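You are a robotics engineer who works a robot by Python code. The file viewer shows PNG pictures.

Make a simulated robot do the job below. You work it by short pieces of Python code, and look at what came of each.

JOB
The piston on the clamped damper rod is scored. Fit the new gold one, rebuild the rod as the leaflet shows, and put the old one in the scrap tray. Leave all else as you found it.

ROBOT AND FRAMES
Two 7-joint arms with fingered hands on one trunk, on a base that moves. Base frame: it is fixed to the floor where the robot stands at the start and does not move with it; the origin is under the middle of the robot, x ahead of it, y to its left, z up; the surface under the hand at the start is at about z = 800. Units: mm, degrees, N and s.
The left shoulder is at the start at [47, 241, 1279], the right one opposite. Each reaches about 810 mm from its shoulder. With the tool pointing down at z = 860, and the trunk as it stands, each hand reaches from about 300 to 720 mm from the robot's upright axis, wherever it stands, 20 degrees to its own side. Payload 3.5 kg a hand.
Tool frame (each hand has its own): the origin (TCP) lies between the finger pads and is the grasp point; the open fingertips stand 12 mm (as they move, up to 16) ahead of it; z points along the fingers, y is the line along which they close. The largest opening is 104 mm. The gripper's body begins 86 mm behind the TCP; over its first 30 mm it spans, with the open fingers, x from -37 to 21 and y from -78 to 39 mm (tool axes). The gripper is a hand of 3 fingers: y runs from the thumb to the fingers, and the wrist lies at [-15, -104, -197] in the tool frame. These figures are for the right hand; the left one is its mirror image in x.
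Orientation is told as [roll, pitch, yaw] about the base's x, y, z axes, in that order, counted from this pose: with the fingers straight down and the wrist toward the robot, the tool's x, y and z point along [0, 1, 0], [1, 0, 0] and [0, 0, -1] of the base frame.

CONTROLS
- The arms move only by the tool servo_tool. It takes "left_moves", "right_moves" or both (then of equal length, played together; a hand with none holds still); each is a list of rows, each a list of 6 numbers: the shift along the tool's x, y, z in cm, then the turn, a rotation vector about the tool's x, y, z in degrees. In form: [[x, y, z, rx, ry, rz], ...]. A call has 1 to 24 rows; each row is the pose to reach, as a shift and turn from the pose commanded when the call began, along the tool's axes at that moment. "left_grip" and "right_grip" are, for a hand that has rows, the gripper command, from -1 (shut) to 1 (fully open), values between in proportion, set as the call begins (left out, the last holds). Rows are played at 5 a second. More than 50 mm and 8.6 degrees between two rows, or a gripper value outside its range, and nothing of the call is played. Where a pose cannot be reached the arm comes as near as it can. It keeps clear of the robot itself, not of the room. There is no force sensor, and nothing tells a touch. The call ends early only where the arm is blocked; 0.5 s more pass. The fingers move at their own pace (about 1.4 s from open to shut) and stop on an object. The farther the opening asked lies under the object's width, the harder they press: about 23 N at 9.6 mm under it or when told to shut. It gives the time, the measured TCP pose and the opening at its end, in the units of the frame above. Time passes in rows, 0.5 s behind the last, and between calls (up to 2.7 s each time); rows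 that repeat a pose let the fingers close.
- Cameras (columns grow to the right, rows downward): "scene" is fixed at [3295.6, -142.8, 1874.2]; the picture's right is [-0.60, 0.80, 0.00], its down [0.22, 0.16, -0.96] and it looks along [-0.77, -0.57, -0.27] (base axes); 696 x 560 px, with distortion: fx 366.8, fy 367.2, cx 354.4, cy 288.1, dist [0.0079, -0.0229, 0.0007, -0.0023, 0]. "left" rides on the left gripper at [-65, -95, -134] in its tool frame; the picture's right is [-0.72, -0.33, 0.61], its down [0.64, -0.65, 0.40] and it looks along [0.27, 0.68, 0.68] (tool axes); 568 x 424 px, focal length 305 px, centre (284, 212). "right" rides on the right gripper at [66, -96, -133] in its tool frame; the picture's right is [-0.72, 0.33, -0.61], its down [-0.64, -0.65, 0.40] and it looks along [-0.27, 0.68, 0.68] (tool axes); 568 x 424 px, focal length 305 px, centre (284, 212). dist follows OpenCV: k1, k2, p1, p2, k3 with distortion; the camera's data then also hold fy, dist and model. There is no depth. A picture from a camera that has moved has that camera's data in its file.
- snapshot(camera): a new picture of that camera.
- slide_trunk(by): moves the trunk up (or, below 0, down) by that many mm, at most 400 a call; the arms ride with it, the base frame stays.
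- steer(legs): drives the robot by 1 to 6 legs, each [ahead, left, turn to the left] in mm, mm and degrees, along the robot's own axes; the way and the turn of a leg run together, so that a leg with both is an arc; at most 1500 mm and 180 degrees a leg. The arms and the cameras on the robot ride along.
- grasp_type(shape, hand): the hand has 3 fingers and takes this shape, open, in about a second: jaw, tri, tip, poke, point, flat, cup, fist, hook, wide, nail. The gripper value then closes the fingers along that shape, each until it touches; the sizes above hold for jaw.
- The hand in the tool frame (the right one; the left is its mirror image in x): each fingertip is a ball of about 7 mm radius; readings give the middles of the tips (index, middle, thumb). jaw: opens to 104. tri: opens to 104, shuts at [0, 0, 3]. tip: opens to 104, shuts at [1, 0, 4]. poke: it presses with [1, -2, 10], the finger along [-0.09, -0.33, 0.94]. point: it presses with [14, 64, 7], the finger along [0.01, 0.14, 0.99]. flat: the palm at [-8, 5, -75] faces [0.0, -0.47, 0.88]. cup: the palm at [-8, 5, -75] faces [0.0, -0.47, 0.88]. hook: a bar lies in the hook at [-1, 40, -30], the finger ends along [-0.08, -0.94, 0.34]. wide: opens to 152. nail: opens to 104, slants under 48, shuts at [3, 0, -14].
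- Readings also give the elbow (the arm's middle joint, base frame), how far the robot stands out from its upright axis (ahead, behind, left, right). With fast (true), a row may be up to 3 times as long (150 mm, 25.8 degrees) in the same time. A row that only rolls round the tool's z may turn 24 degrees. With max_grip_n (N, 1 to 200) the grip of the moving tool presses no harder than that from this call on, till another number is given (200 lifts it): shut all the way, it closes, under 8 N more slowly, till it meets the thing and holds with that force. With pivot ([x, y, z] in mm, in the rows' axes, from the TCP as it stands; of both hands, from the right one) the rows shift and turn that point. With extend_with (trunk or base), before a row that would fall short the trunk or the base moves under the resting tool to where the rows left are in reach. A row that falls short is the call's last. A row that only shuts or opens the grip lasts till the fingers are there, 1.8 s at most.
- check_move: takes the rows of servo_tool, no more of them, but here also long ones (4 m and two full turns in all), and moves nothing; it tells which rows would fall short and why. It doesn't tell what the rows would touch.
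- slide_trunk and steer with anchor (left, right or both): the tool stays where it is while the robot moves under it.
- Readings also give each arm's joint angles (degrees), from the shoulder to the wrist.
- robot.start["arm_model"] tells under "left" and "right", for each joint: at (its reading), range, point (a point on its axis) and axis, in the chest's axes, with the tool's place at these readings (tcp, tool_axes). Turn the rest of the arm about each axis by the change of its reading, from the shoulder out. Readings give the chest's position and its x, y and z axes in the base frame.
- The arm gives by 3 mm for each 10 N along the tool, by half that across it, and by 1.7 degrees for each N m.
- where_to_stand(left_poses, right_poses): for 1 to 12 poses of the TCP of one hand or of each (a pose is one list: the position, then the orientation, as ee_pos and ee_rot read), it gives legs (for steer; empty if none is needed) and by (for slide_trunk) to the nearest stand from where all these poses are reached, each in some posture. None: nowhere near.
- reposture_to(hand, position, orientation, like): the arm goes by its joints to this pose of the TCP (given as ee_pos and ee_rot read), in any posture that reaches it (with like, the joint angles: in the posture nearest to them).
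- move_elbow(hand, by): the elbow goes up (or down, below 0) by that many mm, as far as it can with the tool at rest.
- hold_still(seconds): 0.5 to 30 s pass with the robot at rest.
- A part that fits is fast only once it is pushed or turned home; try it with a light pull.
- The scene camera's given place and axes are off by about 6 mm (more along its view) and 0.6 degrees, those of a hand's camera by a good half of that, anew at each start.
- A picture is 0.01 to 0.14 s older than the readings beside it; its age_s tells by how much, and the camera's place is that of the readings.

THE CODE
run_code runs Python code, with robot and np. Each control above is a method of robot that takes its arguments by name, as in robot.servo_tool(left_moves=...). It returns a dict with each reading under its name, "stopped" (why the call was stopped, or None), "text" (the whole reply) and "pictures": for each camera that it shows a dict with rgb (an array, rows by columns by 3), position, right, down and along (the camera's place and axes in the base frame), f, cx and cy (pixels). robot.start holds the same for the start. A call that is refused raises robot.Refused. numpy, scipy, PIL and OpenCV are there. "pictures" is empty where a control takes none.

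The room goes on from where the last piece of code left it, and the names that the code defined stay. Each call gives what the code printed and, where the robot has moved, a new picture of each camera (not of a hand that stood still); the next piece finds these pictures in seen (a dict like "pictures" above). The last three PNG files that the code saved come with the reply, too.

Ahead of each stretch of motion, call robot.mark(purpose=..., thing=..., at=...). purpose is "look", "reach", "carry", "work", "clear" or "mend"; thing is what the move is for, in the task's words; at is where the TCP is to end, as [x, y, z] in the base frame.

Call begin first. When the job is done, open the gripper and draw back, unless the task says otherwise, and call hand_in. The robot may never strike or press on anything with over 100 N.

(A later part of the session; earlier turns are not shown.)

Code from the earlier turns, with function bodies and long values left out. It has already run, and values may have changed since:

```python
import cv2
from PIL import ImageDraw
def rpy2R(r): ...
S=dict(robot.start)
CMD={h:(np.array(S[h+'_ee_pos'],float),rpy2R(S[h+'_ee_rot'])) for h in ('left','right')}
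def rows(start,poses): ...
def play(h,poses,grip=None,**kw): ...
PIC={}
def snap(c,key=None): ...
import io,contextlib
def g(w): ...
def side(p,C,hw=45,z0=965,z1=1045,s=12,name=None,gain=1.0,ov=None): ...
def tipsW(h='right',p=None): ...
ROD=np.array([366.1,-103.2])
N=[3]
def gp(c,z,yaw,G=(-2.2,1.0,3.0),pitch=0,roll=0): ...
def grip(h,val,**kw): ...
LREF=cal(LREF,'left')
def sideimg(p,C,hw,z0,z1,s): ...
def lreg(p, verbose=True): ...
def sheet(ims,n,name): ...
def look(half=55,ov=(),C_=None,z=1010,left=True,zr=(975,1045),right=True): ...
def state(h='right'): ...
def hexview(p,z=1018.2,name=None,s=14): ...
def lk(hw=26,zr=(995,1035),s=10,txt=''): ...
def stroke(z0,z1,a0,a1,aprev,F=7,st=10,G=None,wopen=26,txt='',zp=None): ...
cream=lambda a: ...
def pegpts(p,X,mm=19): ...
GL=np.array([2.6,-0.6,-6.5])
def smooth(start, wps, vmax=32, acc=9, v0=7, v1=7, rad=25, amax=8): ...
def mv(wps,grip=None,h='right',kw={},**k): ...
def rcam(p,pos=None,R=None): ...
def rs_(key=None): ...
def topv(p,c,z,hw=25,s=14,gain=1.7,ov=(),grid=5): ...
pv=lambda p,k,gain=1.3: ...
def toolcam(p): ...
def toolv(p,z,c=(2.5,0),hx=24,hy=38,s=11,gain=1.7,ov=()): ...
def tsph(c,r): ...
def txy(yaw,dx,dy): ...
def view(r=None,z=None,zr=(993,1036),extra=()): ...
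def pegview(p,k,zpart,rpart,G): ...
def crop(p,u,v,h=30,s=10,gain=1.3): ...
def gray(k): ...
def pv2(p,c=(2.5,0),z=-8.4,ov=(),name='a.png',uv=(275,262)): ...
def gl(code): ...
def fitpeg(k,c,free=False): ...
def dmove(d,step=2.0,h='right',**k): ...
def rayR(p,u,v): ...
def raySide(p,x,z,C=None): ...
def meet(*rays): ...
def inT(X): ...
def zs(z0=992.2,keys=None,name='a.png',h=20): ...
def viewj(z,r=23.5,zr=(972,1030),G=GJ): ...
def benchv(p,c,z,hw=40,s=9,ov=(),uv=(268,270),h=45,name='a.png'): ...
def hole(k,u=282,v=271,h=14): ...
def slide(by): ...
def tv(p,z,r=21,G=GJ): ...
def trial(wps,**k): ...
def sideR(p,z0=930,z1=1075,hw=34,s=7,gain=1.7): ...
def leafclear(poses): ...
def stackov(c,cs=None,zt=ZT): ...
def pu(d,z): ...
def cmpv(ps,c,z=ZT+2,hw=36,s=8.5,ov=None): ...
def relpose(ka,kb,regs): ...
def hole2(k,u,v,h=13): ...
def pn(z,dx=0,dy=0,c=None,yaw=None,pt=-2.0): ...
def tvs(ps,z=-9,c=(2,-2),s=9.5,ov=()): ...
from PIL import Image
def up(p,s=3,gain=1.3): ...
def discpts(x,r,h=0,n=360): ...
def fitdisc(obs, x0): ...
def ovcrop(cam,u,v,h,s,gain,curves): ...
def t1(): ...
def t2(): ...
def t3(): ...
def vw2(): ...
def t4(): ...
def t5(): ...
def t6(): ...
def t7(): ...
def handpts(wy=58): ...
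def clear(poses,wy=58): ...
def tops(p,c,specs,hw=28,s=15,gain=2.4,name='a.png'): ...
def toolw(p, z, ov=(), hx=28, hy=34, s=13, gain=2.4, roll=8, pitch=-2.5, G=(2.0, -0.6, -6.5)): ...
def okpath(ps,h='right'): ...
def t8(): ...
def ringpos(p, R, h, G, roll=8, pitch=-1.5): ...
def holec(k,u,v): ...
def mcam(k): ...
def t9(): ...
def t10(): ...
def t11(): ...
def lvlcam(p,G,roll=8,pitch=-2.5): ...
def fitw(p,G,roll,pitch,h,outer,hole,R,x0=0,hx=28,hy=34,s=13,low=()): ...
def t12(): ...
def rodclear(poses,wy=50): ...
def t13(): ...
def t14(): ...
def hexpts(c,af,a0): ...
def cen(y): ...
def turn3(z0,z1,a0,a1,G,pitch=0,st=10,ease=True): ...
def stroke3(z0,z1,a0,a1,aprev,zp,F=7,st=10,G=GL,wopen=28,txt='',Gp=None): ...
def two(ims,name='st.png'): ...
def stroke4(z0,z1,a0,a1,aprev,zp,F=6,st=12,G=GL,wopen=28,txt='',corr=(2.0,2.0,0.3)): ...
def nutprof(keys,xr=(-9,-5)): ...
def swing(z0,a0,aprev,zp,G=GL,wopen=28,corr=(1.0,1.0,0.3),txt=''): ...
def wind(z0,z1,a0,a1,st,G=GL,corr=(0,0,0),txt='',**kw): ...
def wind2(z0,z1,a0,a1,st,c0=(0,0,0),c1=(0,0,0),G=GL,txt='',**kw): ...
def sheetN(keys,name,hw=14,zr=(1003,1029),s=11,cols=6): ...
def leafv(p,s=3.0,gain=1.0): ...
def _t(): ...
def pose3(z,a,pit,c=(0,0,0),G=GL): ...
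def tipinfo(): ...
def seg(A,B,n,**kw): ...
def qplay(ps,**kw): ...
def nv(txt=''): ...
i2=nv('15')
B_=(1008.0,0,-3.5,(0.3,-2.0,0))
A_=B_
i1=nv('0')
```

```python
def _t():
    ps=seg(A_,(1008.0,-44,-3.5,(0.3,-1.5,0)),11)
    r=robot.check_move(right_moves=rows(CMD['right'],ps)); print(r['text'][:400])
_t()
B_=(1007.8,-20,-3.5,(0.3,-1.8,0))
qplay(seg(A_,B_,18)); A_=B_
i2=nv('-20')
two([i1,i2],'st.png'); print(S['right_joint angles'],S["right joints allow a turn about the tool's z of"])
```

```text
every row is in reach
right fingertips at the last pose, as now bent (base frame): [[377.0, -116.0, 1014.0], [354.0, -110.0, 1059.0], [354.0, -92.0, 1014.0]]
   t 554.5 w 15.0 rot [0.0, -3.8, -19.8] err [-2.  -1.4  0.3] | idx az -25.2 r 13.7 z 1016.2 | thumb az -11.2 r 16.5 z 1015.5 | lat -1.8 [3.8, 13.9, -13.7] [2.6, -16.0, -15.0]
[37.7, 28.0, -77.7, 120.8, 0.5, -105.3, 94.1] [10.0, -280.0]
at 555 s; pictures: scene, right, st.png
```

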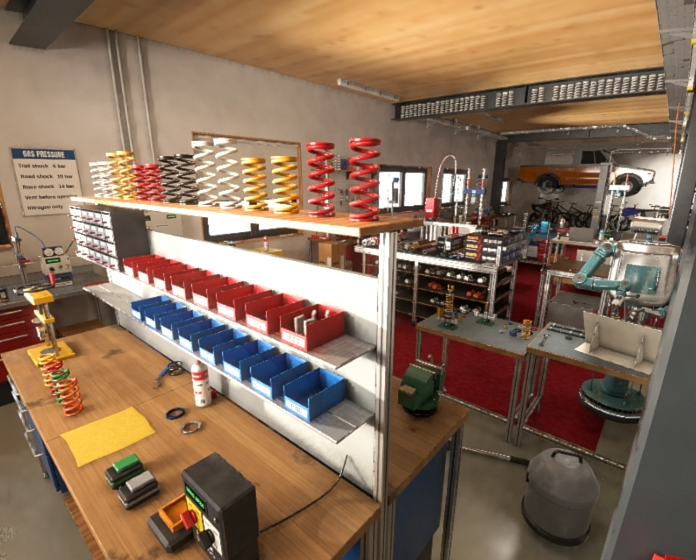

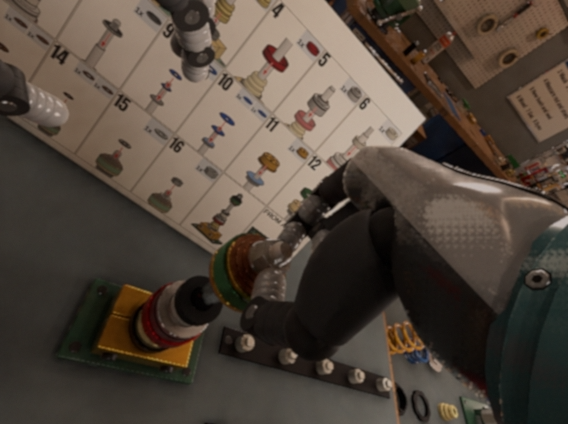

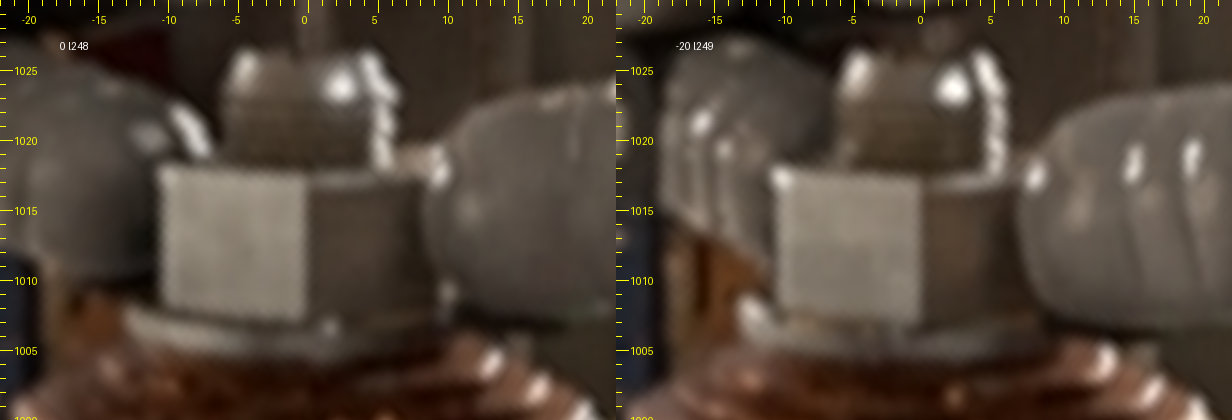

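```python
from scipy import ndimage as ndi
def meas(k,show=False):
    p=dict(LREF); p['rgb']=PIC[k]['rgb']
    s=12
    def gi(p,hw,z0,z1): return sideimg(p,ROD,hw,z0,z1,s).astype('f4').mean(2)
    def reg(z0,z1,hw,ref):
        q=dict(LREF); q['rgb']=PIC[ref]['rgb']
        a=gi(q,hw,z0,z1); b=gi(p,hw+2,z0-2,z1+2)
        a=a-ndi.gaussian_filter(a,20); b=b-ndi.gaussian_filter(b,20)
        m=cv2.matchTemplate(b,a,cv2.TM_CCOEFF_NORMED); _,mx,_,(i,j)=cv2.minMaxLoc(m)
        def sub(v,i): return i+0.5*(v[i-1]-v[i+1])/(v[i-1]-2*v[i]+v[i+1]) if 0<i<len(v)-1 else i
        return (sub(m[j],i)-2*s)/s,-(sub(m[:,i],j)-2*s)/s,mx
    dx,dz,mx=reg(925,972,24,'l2')
    a=gi(p,14,1002,1030); X=(np.arange(a.shape[1])+.5)/s-14-dx; Z=1030-(np.arange(a.shape[0])+.5)/s-dz
    def edge(x0,x1,z0,z1,sign):
        pr=a[:,(X>x0)&(X<x1)].mean(1); gr=sign*np.gradient(ndi.gaussian_filter1d(pr,2)); m=(Z>z0)&(Z<z1)
        w=np.clip(gr[m]-0.5*gr[m].max(),0,None); return round(float((Z[m]*w).sum()/w.sum()),2)
    def vedge(z0,z1,x0,x1):
        pr=a[(Z>z0)&(Z<z1)].mean(0); gr=np.abs(np.gradient(ndi.gaussian_filter1d(pr,2))); m=(X>x0)&(X<x1)
        w=np.clip(gr[m]-0.5*gr[m].max(),0,None); return round(float((X[m]*w).sum()/w.sum()),2)
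    def blob(x,z,r):
        XX,ZZ=np.meshgrid(X,Z)
        for it in range(4):
            m=((XX-x)**2+(ZZ-z)**2)<r*r; v=a[m]; w=np.clip(v-(v.min()+0.6*(v.max()-v.min())),0,None); x=(XX[m]*w).sum()/w.sum(); z=(ZZ[m]*w).sum()/w.sum()
        return np.round([x,z],2).tolist()
    print(k,'reg %.2f %.2f %.2f'%(dx,dz,mx),'corner',vedge(1010,1015,-3,3),'top',edge(-4,-1.8,1016,1020,1),'bot',edge(-6,-2,1005.8,1009.5,-1),'topR',edge(3,7,1015,1017.6,-1),'rodhl',blob(2,1024,2.5))
for k in ['l2','l4','l5','l7','l9','l32','l33','l34','l35','l36','l47','l48','l49','l248','l249']: meas(k)
sheetN(['l2','l4','l7','l35','l36','l48','l248','l249'],'a.png',hw=14,zr=(1003,1029),s=17,cols=4)
```

```text
l2 reg -0.01 0.00 0.99 corner 0.78 top 1018.34 bot 1008.1 topR 1017.2 rodhl [1.74, 1025.23]
l4 reg -0.10 -0.42 0.76 corner 0.91 top 1017.47 bot 1007.76 topR 1016.67 rodhl [2.54, 1024.38]
l5 reg -0.52 -0.32 0.77 corner 1.01 top 1017.55 bot 1007.97 topR 1016.85 rodhl [1.39, 1024.39]
l7 reg -0.06 -0.48 0.73 corner 1.13 top 1017.69 bot 1007.69 topR 1016.67 rodhl [3.54, 1024.45]
l9 reg -0.08 -0.44 0.77 corner -2.15 top 1016.21 bot 1007.9 topR 1016.59 rodhl [1.93, 1024.66]
l32 reg -0.24 -0.43 0.76 corner -1.65 top 1017.99 bot 1007.87 topR 1017.02 rodhl [2.03, 1024.67]
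l33 reg -0.11 -0.31 0.81 corner -1.58 top 1018.22 bot 1008.04 topR 1017.03 rodhl [2.35, 1024.53]
l34 reg 0.70 -0.43 0.71 corner -0.01 top 1018.19 bot 1005.86 topR 1017.24 rodhl [2.5, 1024.6]
l35 reg -0.37 -0.45 0.74 corner -1.31 top 1018.03 bot 1007.89 topR 1017.05 rodhl [2.17, 1024.59]
l36 reg -0.30 -0.39 0.75 corner 0.2 top 1018.07 bot 1007.86 topR 1017.05 rodhl [2.15, 1024.65]
l47 reg -0.07 -0.36 0.78 corner -0.26 top 1018.75 bot 1007.9 topR 1017.47 rodhl [1.57, 1022.49]
l48 reg -0.03 -0.27 0.83 corner -0.21 top 1018.49 bot 1008.03 topR 1017.44 rodhl [3.17, 1024.49]
l49 reg 0.06 -0.34 0.77 corner 0.27 top 1019.21 bot 1007.3 topR 1017.53 rodhl [2.28, 1023.95]
l248 reg 0.02 -0.35 0.77 corner -0.02 top 1018.03 bot 1007.75 topR 1017.12 rodhl [3.69, 1024.39]
l249 reg -0.75 -0.48 0.68 corner -0.0 top 1018.0 bot 1007.82 topR 1016.99 rodhl [3.45, 1024.51]
at 555 s; pictures: a.png
```

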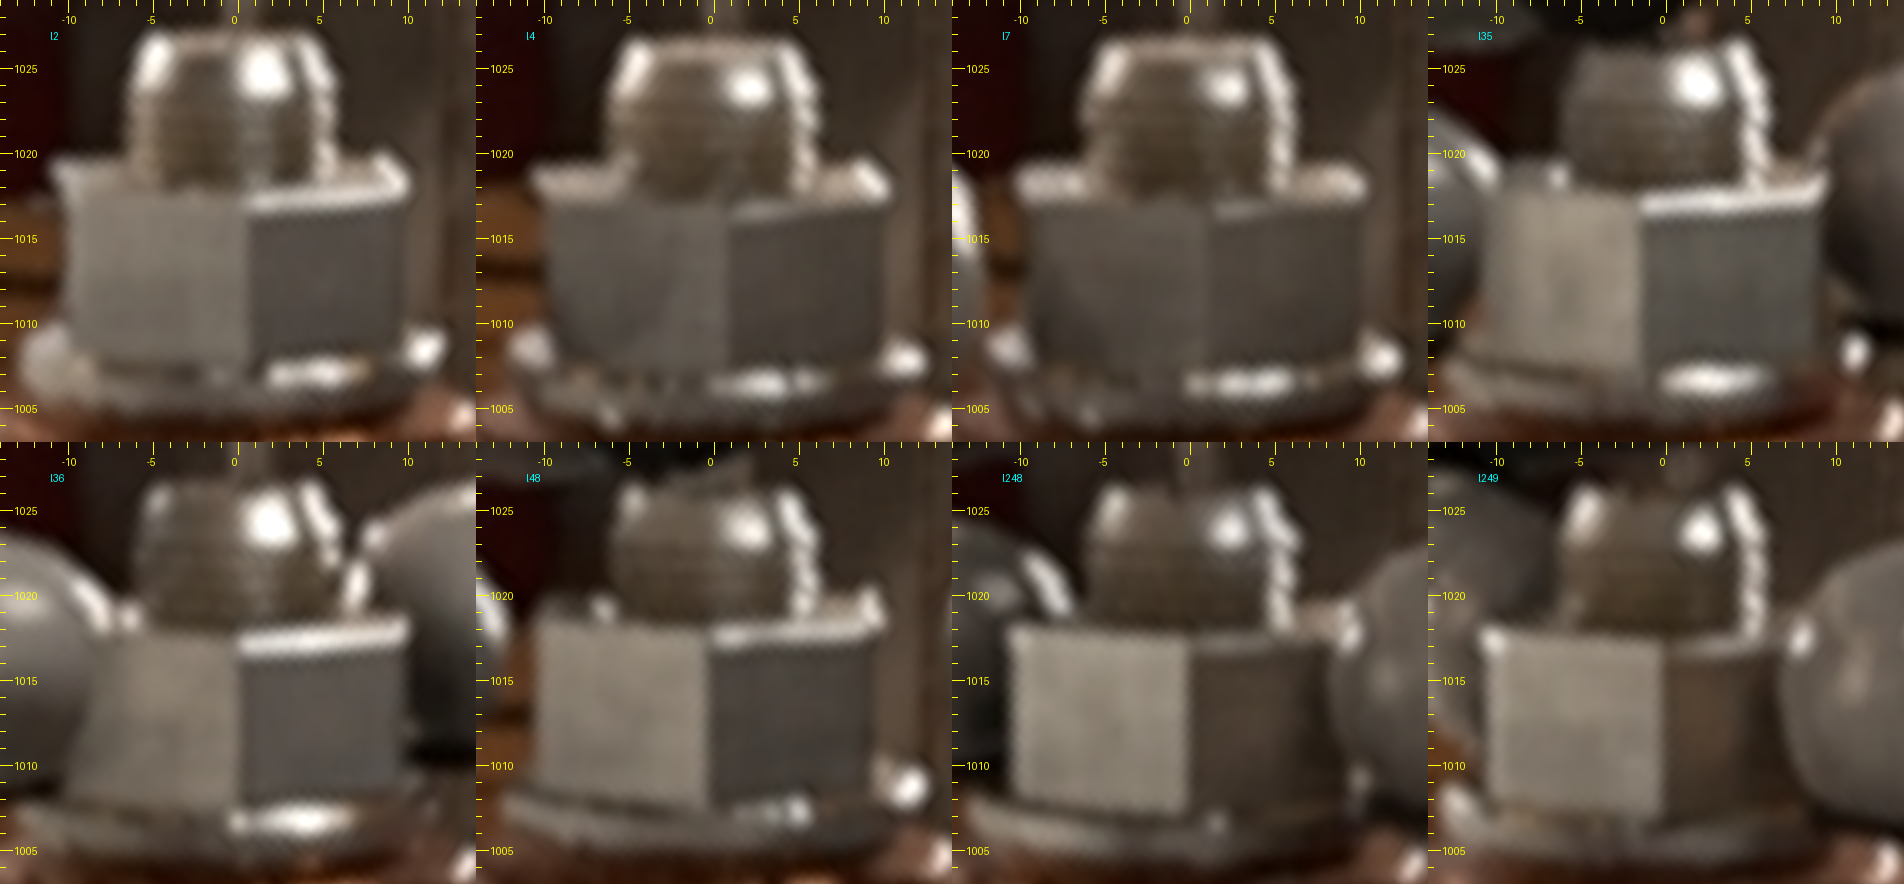

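```python
def _t():
    for C in [np.array([495,-480,803.]),np.array([710,-480,803.])]:
        sc=[]
        for k,p in PIC.items():
            if k[0] not in 'r': continue
            v=C-np.array(p['position']); d=np.linalg.norm(v); z=v@np.array(p['along'])
            if z<=0: continue
            u=284+305*(v@np.array(p['right']))/z; w=212+305*(v@np.array(p['down']))/z
            if 15<u<553 and 15<w<409 and not (u>240 and w>140 and u>240+(w-300)*0): sc.append((round(d),k,int(u),int(w)))
        sc.sort(); print(sc[:12])
_t()
```

```text
[(544, 'r166', 407, 84), (544, 'r167', 408, 84), (546, 'r165', 404, 86), (547, 'r0', 203, 324), (554, 'r155', 391, 76), (554, 'r156', 394, 78), (555, 'r157', 396, 76), (563, 'r158', 388, 98)]
[(392, 'r134', 297, 40), (394, 'r133', 298, 37), (396, 'r132', 299, 36), (399, 'r135', 288, 53), (399, 'r138', 291, 49), (400, 'r136', 288, 53), (400, 'r137', 291, 48), (400, 'r140', 292, 50), (400, 'r141', 291, 50), (402, 'r139', 288, 53), (402, 'r142', 291, 53), (402, 'r143', 290, 52)]
at 555 s; pictures: none, as the robot has not moved
```

```python
def _t():
    p=snap('right','rq')
    ims=[topv(PIC['r0'],(500,-480),803,40,8,1.6,grid=10),topv(PIC['r166'],(500,-480),803,40,8,1.6,grid=10),topv(PIC['r134'],(705,-480),803,40,8,1.6,grid=10)]
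    two(ims,'a.png')
    Image.fromarray(PIC['r0']['rgb']).resize((1136,848),Image.LANCZOS).save('b.png')
_t()
```

```text
at 555 s; pictures: a.png, b.png
```

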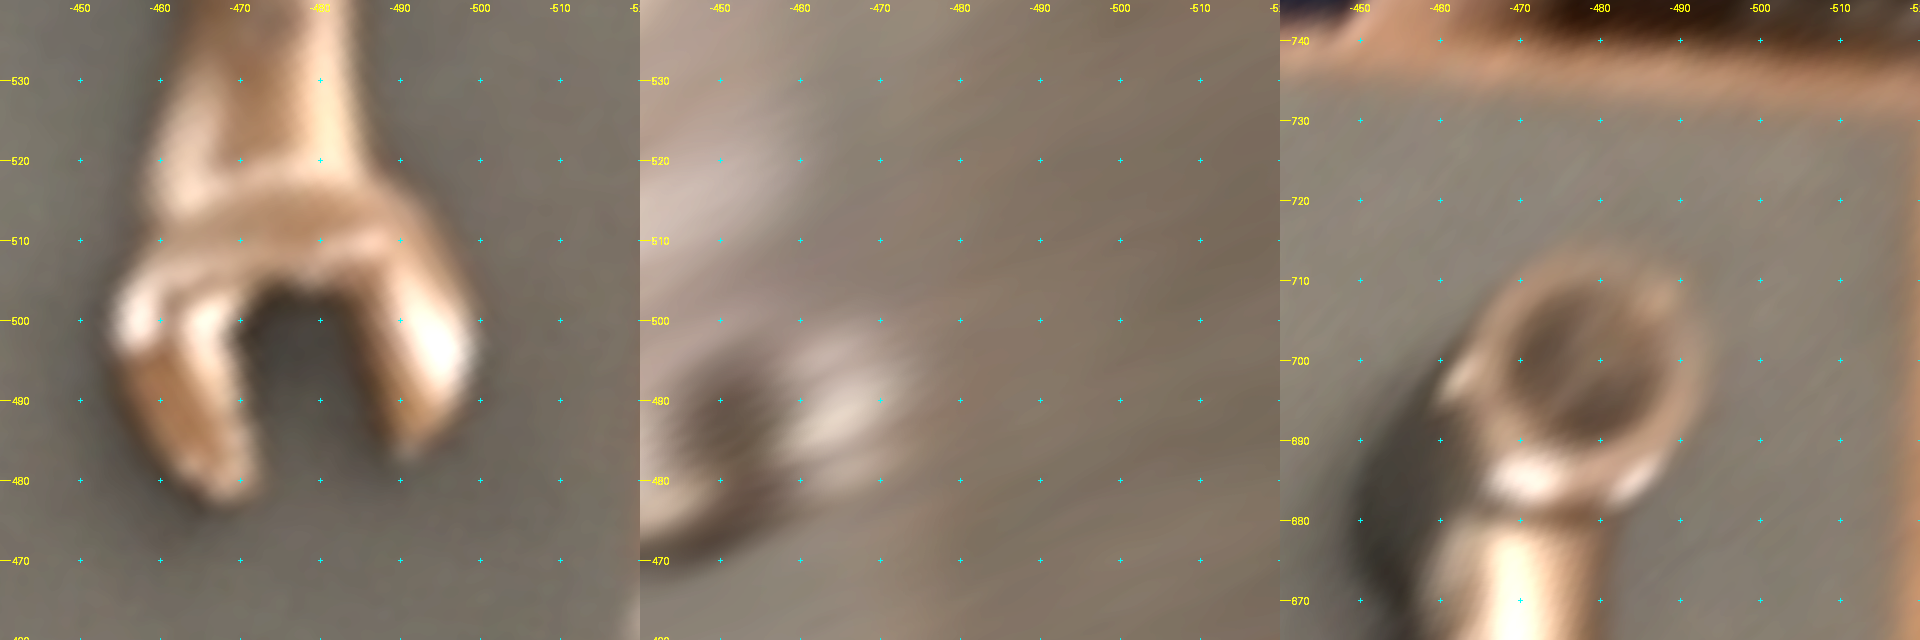

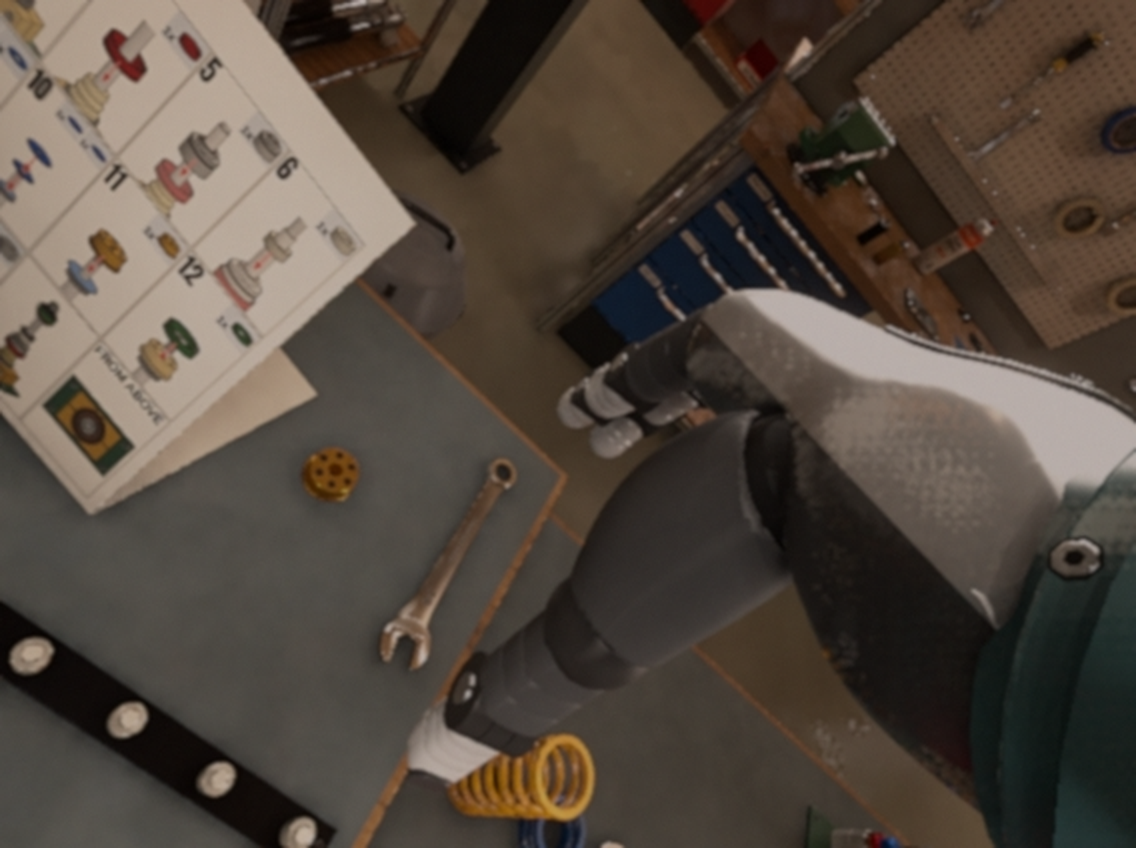

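```python
B_=(1008.6,73,-3.5,(1.0,0.8,0))
qplay([CMD['right']]*3+seg((1008.8,)+A_[1:],B_,6),grip=g(27),max_grip_n=200); A_=B_
i1=nv('open'); i1.save('st.png')
pr=rs_(); topv(pr,ROD,1016,30,14,2.0).save('tp.png')
```

```text
t 557.6 w 28.5 rot [-0.4, -3.6, 73.3] err [-1.1 -1.6  0.1] | idx az 70.9 r 21.3 z 1017.8 | thumb az 74.8 r 22.1 z 1015.5 | lat -0.7 [2.0, 21.7, -14.3] [2.3, -21.7, -14.7]
pic r251
at 558 s; pictures: scene, right, st.png, tp.png
```

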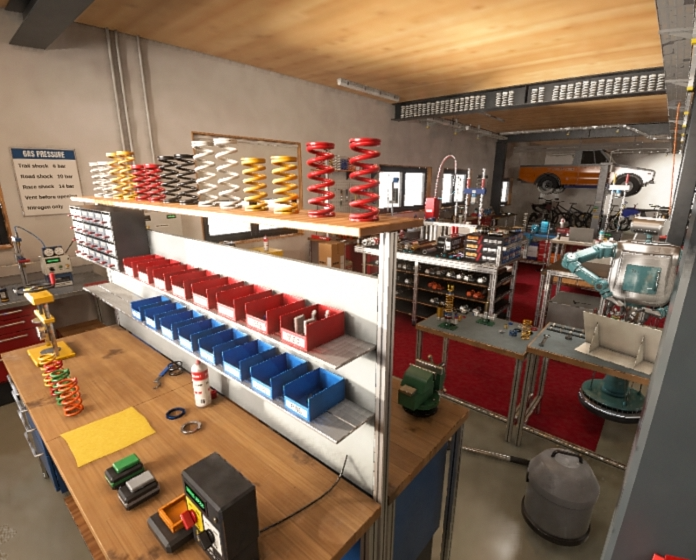

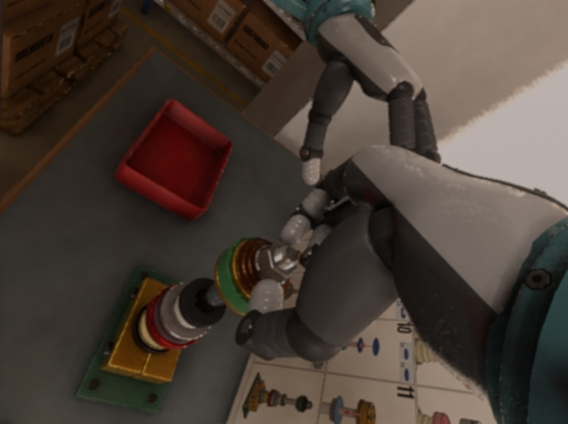

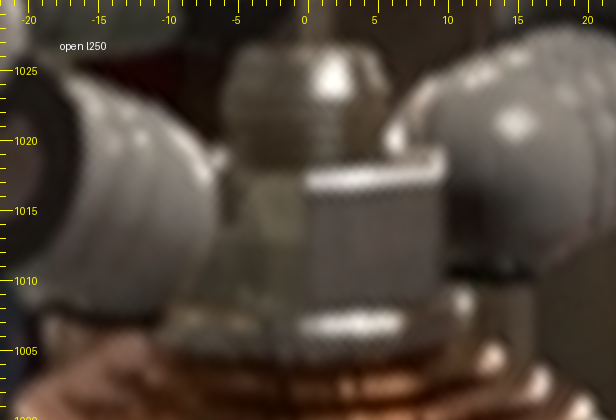

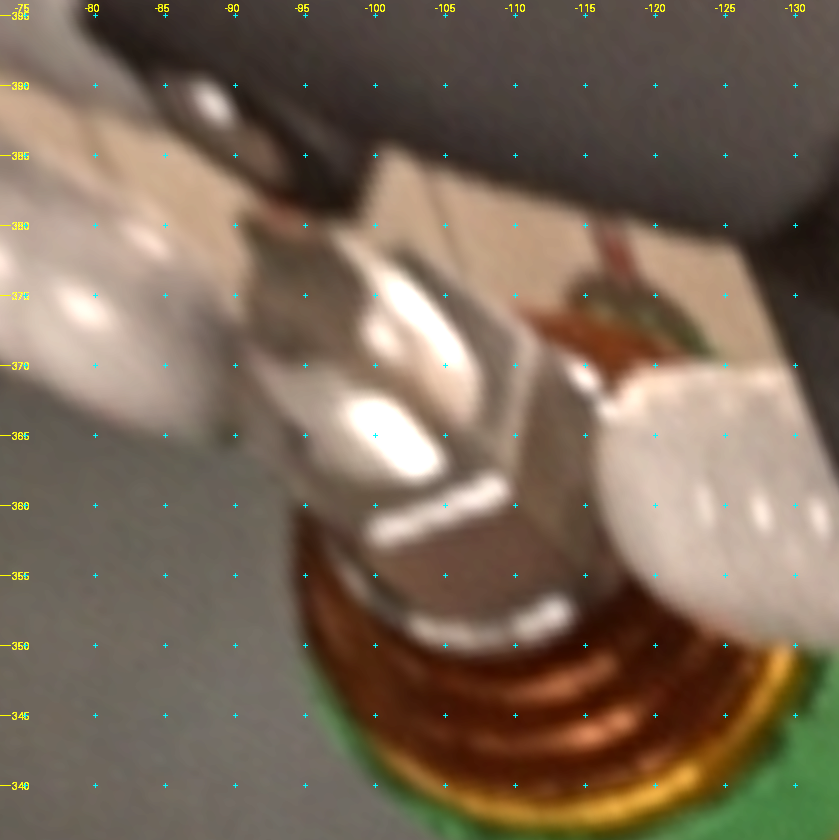

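```python
def latnow():
    T=tipsW('right'); a=np.radians(S['right_ee_rot'][2]); nrm=np.array([-np.sin(a),np.cos(a)])
    R=rpy2R(S['right_ee_rot']); P=np.array(S['right_ee_pos'])+R@np.array([2.8,-0.6,-14.2])
    return (P[:2]-cen(S['right_ee_rot'][2]))@nrm,nrm,P
def step(da,n,k=0.8,zt=1016.0):
    global A_
    l,nrm,P=latnow(); c=np.array(A_[3],float); c[:2]-=k*l*nrm
    z=A_[0]-np.clip(0.5*(P[2]-zt),-0.5,0.5)
    B=(z,A_[1]+da,A_[2],tuple(c)); qplay(seg(A_,B,n)); A_=B
    l,nrm,P=latnow(); print('      lat',round(l,1),'z',round(P[2],1),'c',np.round(c,1),round(z,1))
    return nv('%d'%A_[1])
B_=(1008.1,73,-3.2,(0.8,0.8,0))
qplay(seg(A_,B_,2)+[pose3(*B_)]*3,grip=-1,max_grip_n=200); A_=B_
i0=nv('shut')
i1=step(-12,8); i2=step(-10,9)
two([i0,i1,i2],'st.png')
```

```text
t 559.1 w 14.6 rot [0.0, -3.1, 73.3] err [-1.3 -1.1  0.8] | idx az 76.2 r 14.1 z 1017.5 | thumb az 73.3 r 14.3 z 1017.9 | lat 0.4 [3.2, 14.1, -14.4] [2.5, -14.2, -16.3]
   t 561.0 w 13.9 rot [0.0, -3.1, 61.5] err [-3.3  0.7  0.7] | idx az 72.2 r 15.1 z 1017.2 | thumb az 54.0 r 14.6 z 1016.9 | lat 2.3 [3.2, 14.1, -14.4] [2.3, -15.2, -15.6]
      lat 2.7 z 1016.2 c [1.3 0.7 0. ] 1007.8
   t 563.0 w 13.8 rot [0.2, -3.3, 51.8] err [-5.   1.8  0.9] | idx az 62.4 r 15.0 z 1017.3 | thumb az 43.5 r 15.0 z 1018.5 | lat 2.5 [3.2, 14.1, -14.4] [2.6, -15.3, -17.3]
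      lat 2.5 z 1016.3 c [ 3.1 -0.4  0. ] 1007.7
at 563 s; pictures: scene, right, st.png
```

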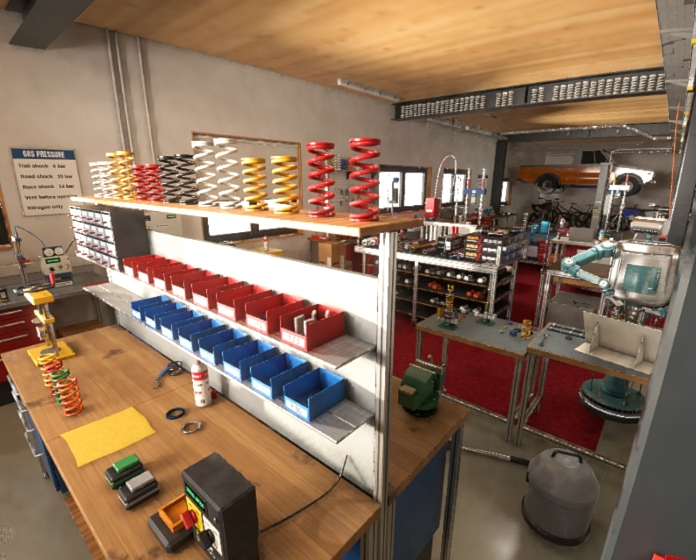

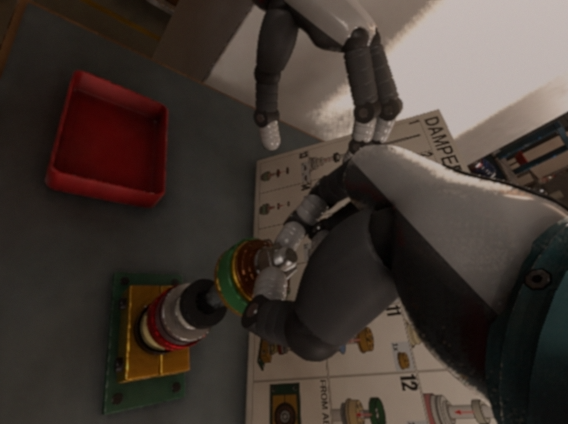

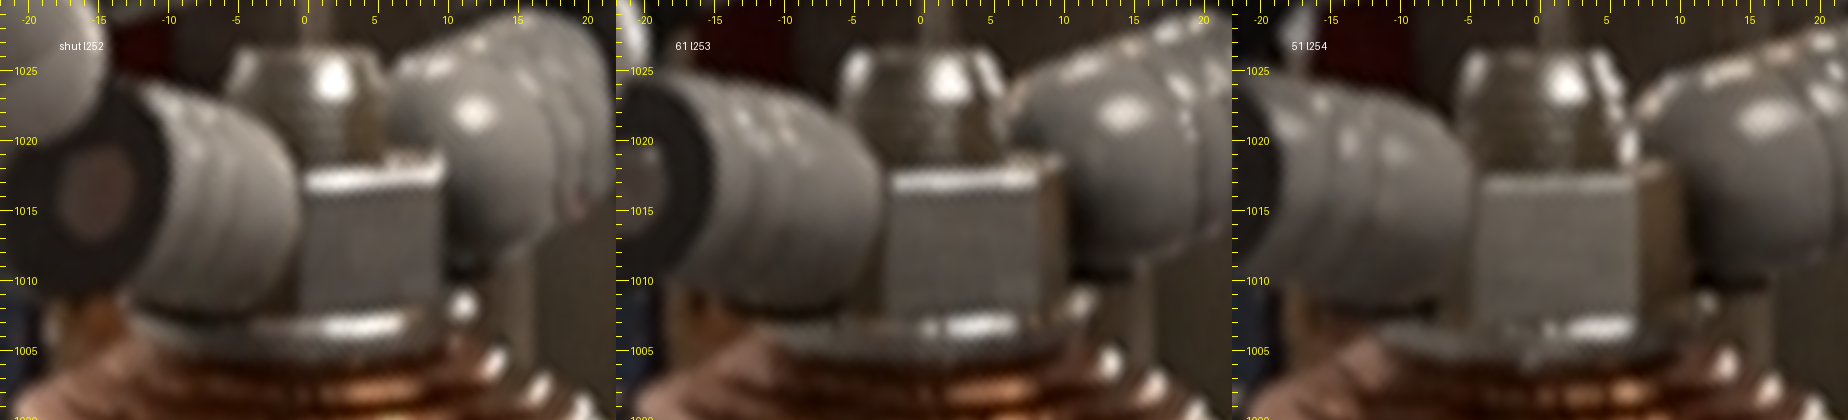

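```python
i0=step(-12,9,k=0.2); i1=step(-12,9,k=0.2); i2=step(-10,8,k=0.2)
two([i0,i1,i2],'st.png')
```

```text
t 565.0 w 13.8 rot [0.3, -3.4, 39.6] err [-4.6  1.1  1.5] | idx az 46.0 r 14.4 z 1017.8 | thumb az 35.9 r 15.3 z 1019.0 | lat 1.3 [3.2, 14.1, -14.4] [2.6, -15.3, -17.3]
      lat 1.1 z 1016.8 c [ 3.5 -0.7  0. ] 1007.6
   t 567.0 w 13.5 rot [0.0, -3.3, 27.6] err [-4.4  1.2  1.8] | idx az 33.8 r 14.5 z 1017.7 | thumb az 23.9 r 15.1 z 1018.9 | lat 1.3 [3.2, 14.1, -14.4] [2.6, -15.3, -17.3]
      lat 0.8 z 1016.6 c [ 3.7 -0.8  0. ] 1007.2
   t 568.8 w 12.5 rot [0.1, -3.4, 17.9] err [-4.5  2.   2.7] | idx az 25.8 r 13.3 z 1018.4 | thumb az 14.5 r 13.9 z 1016.9 | lat 1.3 [2.7, 12.8, -14.6] [1.7, -14.3, -14.7]
      lat 1.4 z 1017.2 c [ 3.8 -1.   0. ] 1006.9
at 569 s; pictures: scene, right, st.png
```

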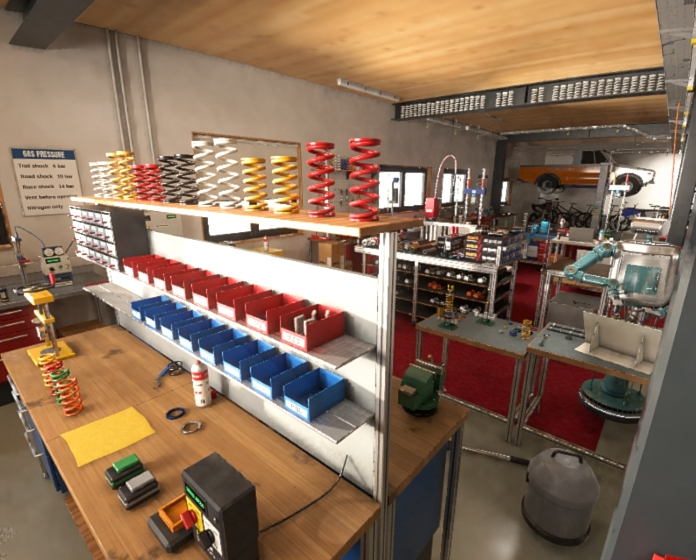

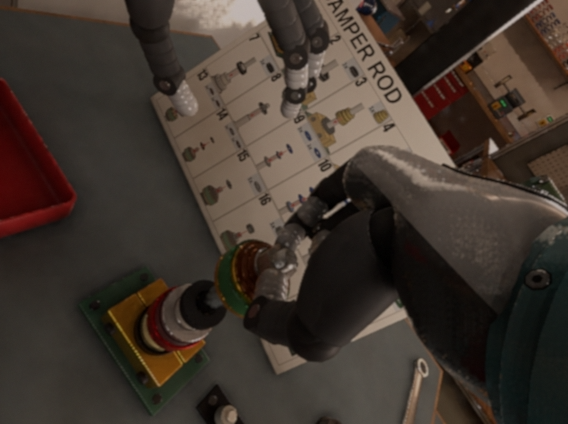

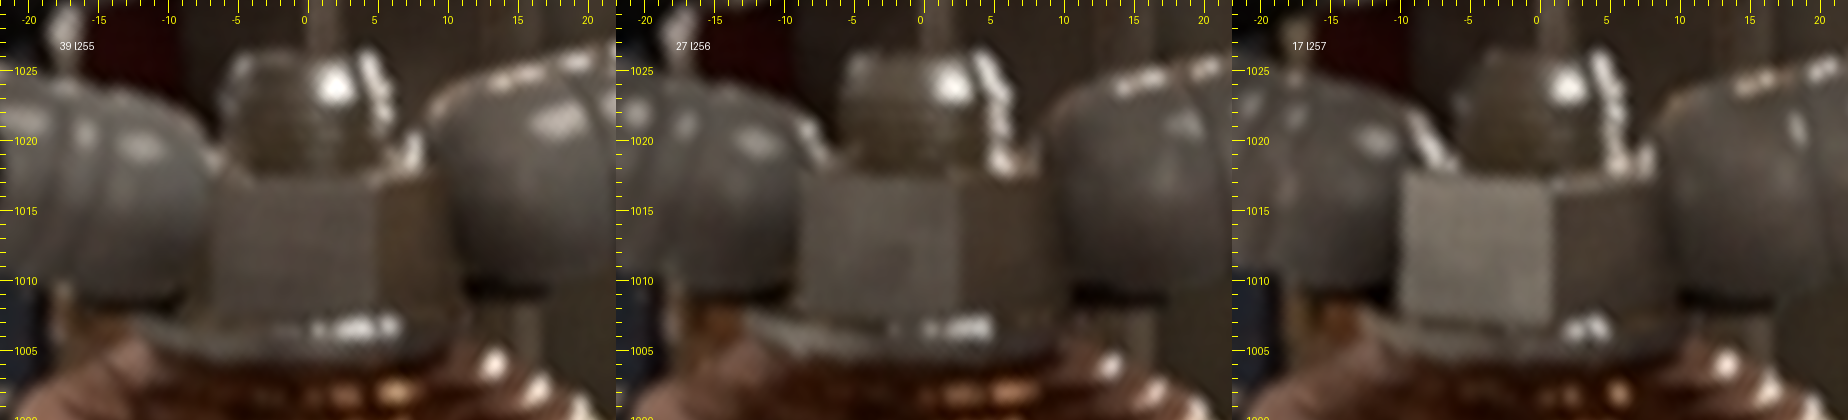

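```python
for k in ['l4','l7','l249','l257']: meas(k)
i0=step(-10,8,k=0.2,zt=1017)
meas('l%d'%N[0])
two([i2,i0],'st.png')
```

```text
l4 reg -0.10 -0.42 0.76 corner 0.91 top 1017.47 bot 1007.76 topR 1016.67 rodhl [2.54, 1024.38]
l7 reg -0.06 -0.48 0.73 corner 1.13 top 1017.69 bot 1007.69 topR 1016.67 rodhl [3.54, 1024.45]
l249 reg -0.75 -0.48 0.68 corner -0.0 top 1018.0 bot 1007.82 topR 1016.99 rodhl [3.45, 1024.51]
l257 reg -0.62 -0.62 0.73 corner 1.0 top 1017.74 bot 1007.64 topR 1017.0 rodhl [2.44, 1024.34]
   t 570.7 w 12.5 rot [0.2, -3.1, 7.8] err [-4.4  2.4  2.7] | idx az 16.7 r 13.4 z 1018.3 | thumb az 8.3 r 14.7 z 1017.9 | lat 1.0 [2.7, 12.8, -14.6] [0.5, -15.1, -15.7]
      lat 1.4 z 1017.2 c [ 3.8 -1.2  0. ] 1006.8
l258 reg -0.71 -0.61 0.71 corner -0.67 top 1017.7 bot 1007.51 topR 1017.18 rodhl [3.74, 1024.39]
at 571 s; pictures: scene, right, st.png
```

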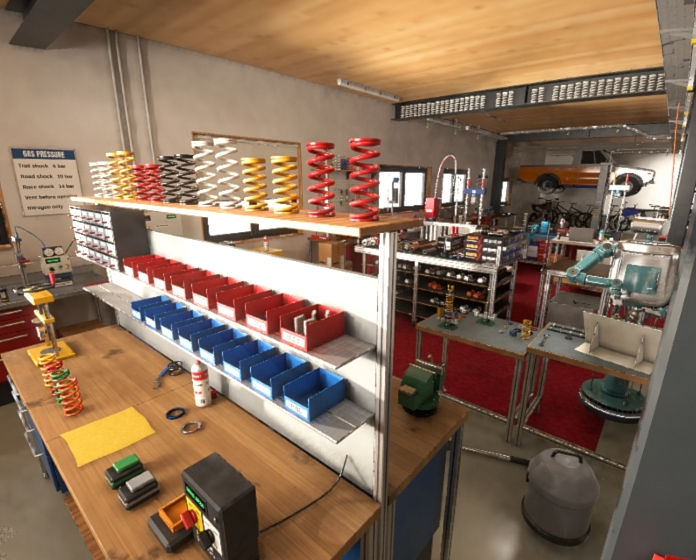

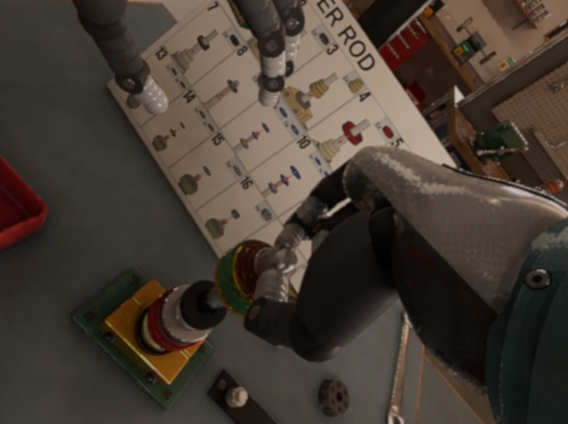

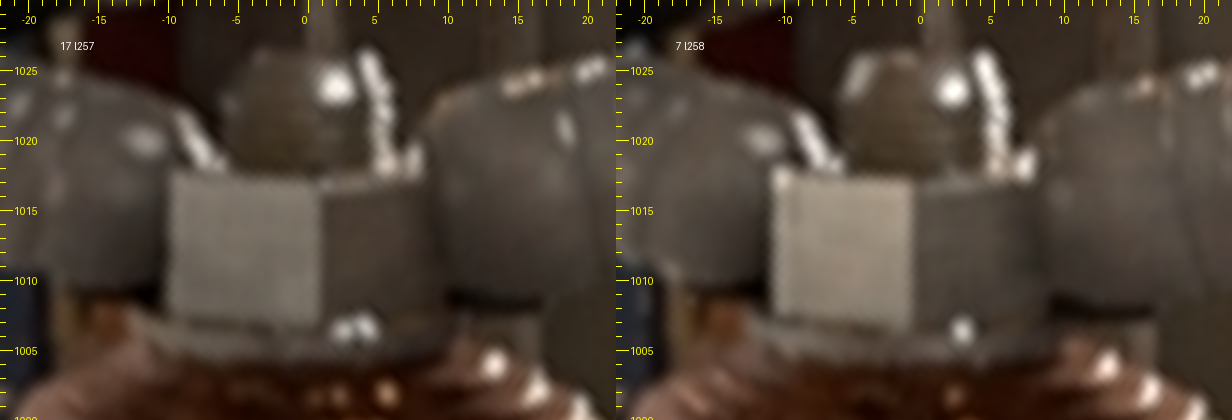

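```python
i0=step(-12,9,k=0.2,zt=1017); i1=step(-12,9,k=0.2,zt=1017)
two([i0,i1],'st.png'); print(S['right_joint angles'],S["right joints allow a turn about the tool's z of"])
```

```text
t 572.7 w 7.6 rot [0.0, -3.3, -4.8] err [-2.8 -0.7 -0. ] | idx az -4.7 r 11.0 z 1015.4 | thumb az 10.7 r 10.0 z 1017.0 | lat -1.4 [3.7, 9.1, -14.7] [1.0, -11.4, -17.5]
      lat -1.9 z 1014.3 c [ 3.9 -1.5  0. ] 1006.7
   t 574.9 w 6.0 rot [-0.2, -3.2, -16.7] err [-2.6 -0.3 -0.2] | idx az -7.9 r 9.7 z 1015.0 | thumb az 1.7 r 10.5 z 1016.0 | lat -0.8 [3.9, 7.5, -14.1] [-0.9, -12.0, -16.2]
      lat -0.7 z 1014.6 c [ 3.9 -1.1  0. ] 1007.2
[39.1, 29.1, -78.5, 120.8, 2.4, -102.5, 92.7] [20.0, -280.0]
at 575 s; pictures: scene, right, st.png
```

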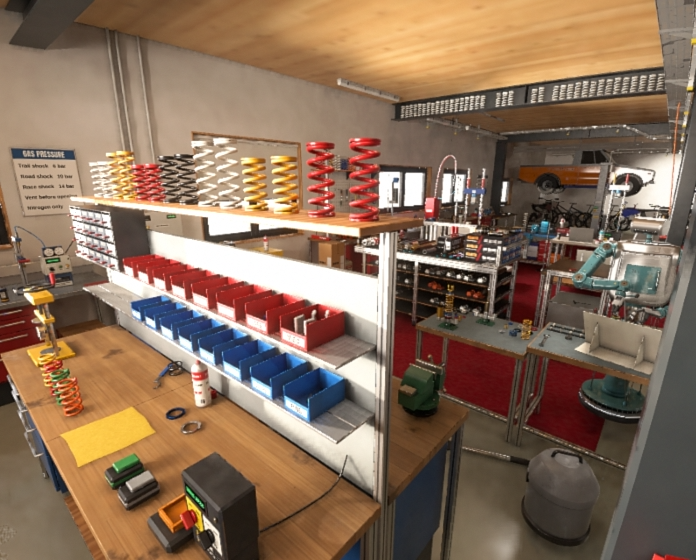

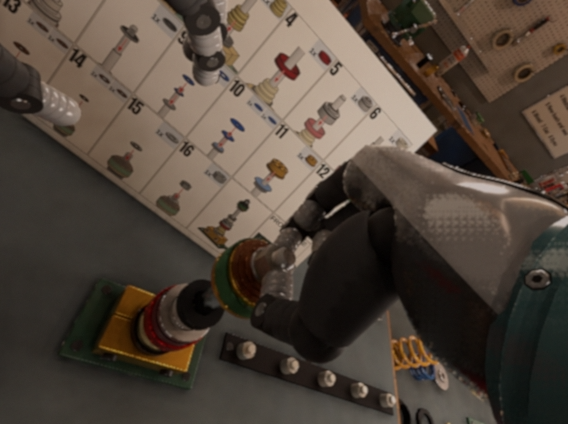

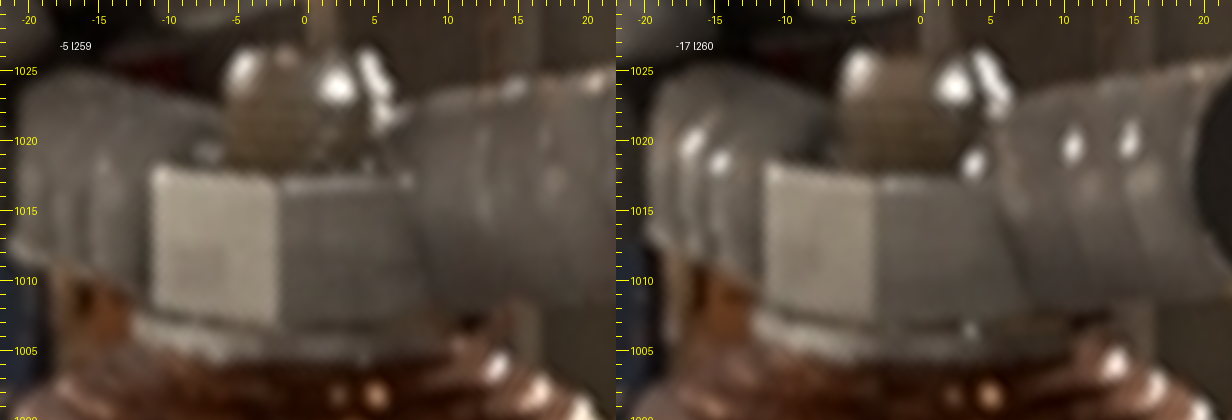

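```python
B_=(1008.5,-17,-3.2,(1.5,0,0))
qplay([CMD['right']]*3+seg(A_,B_,2),grip=g(30),max_grip_n=200); A_=B_
i0=nv('open')
for k in ['l4','l5','l7','l20','l25','l26','l32','l45','l46','l236','l237','l260','l%d'%N[0]]: meas(k)
sheetN(['l4','l7','l20','l25','l46','l237','l260','l%d'%N[0]],'a.png',hw=14,zr=(1003,1029),s=17,cols=4)
```

```text
t 577.2 w 31.3 rot [-0.2, -3.2, -16.7] err [-1.1 -1.8 -1.5] | idx az -20.6 r 23.0 z 1015.3 | thumb az -14.5 r 22.0 z 1013.7 | lat -1.2 [1.5, 21.6, -13.6] [2.2, -23.4, -14.5]
l4 reg -0.10 -0.42 0.76 corner 0.91 top 1017.47 bot 1007.76 topR 1016.67 rodhl [2.54, 1024.38]
l5 reg -0.52 -0.32 0.77 corner 1.01 top 1017.55 bot 1007.97 topR 1016.85 rodhl [1.39, 1024.39]
l7 reg -0.06 -0.48 0.73 corner 1.13 top 1017.69 bot 1007.69 topR 1016.67 rodhl [3.54, 1024.45]
l20 reg -0.11 -0.37 0.78 corner -0.44 top 1017.99 bot 1007.88 topR 1016.95 rodhl [2.23, 1024.44]
l25 reg -0.25 -0.41 0.76 corner -0.37 top 1018.28 bot 1007.14 topR 1017.11 rodhl [2.43, 1024.37]
l26 reg -0.72 -0.56 0.72 corner -2.74 top 1018.02 bot 1007.66 topR 1017.03 rodhl [2.38, 1024.49]
l32 reg -0.24 -0.43 0.76 corner -1.65 top 1017.99 bot 1007.87 topR 1017.02 rodhl [2.03, 1024.67]
l45 reg 0.07 -0.26 0.82 corner -0.66 top 1018.51 bot 1007.49 topR 1017.3 rodhl [2.16, 1023.69]
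l46 reg -0.27 -0.40 0.75 corner -2.77 top 1018.29 bot 1007.75 topR 1017.34 rodhl [2.43, 1024.42]
l236 reg 0.51 -0.30 0.74 corner -2.7 top 1018.42 bot 1007.69 topR 1017.42 rodhl [3.66, 1024.53]
l237 reg -0.09 -0.22 0.80 corner -2.77 top 1018.2 bot 1007.55 topR 1017.35 rodhl [3.92, 1024.36]
l260 reg -0.49 -0.50 0.67 corner -2.94 top 1017.69 bot 1007.69 topR 1017.17 rodhl [3.49, 1024.44]
l261 reg -0.25 -0.42 0.72 corner -1.16 top 1017.67 bot 1007.62 topR 1016.57 rodhl [3.01, 1024.43]
at 577 s; pictures: scene, right, a.png
```

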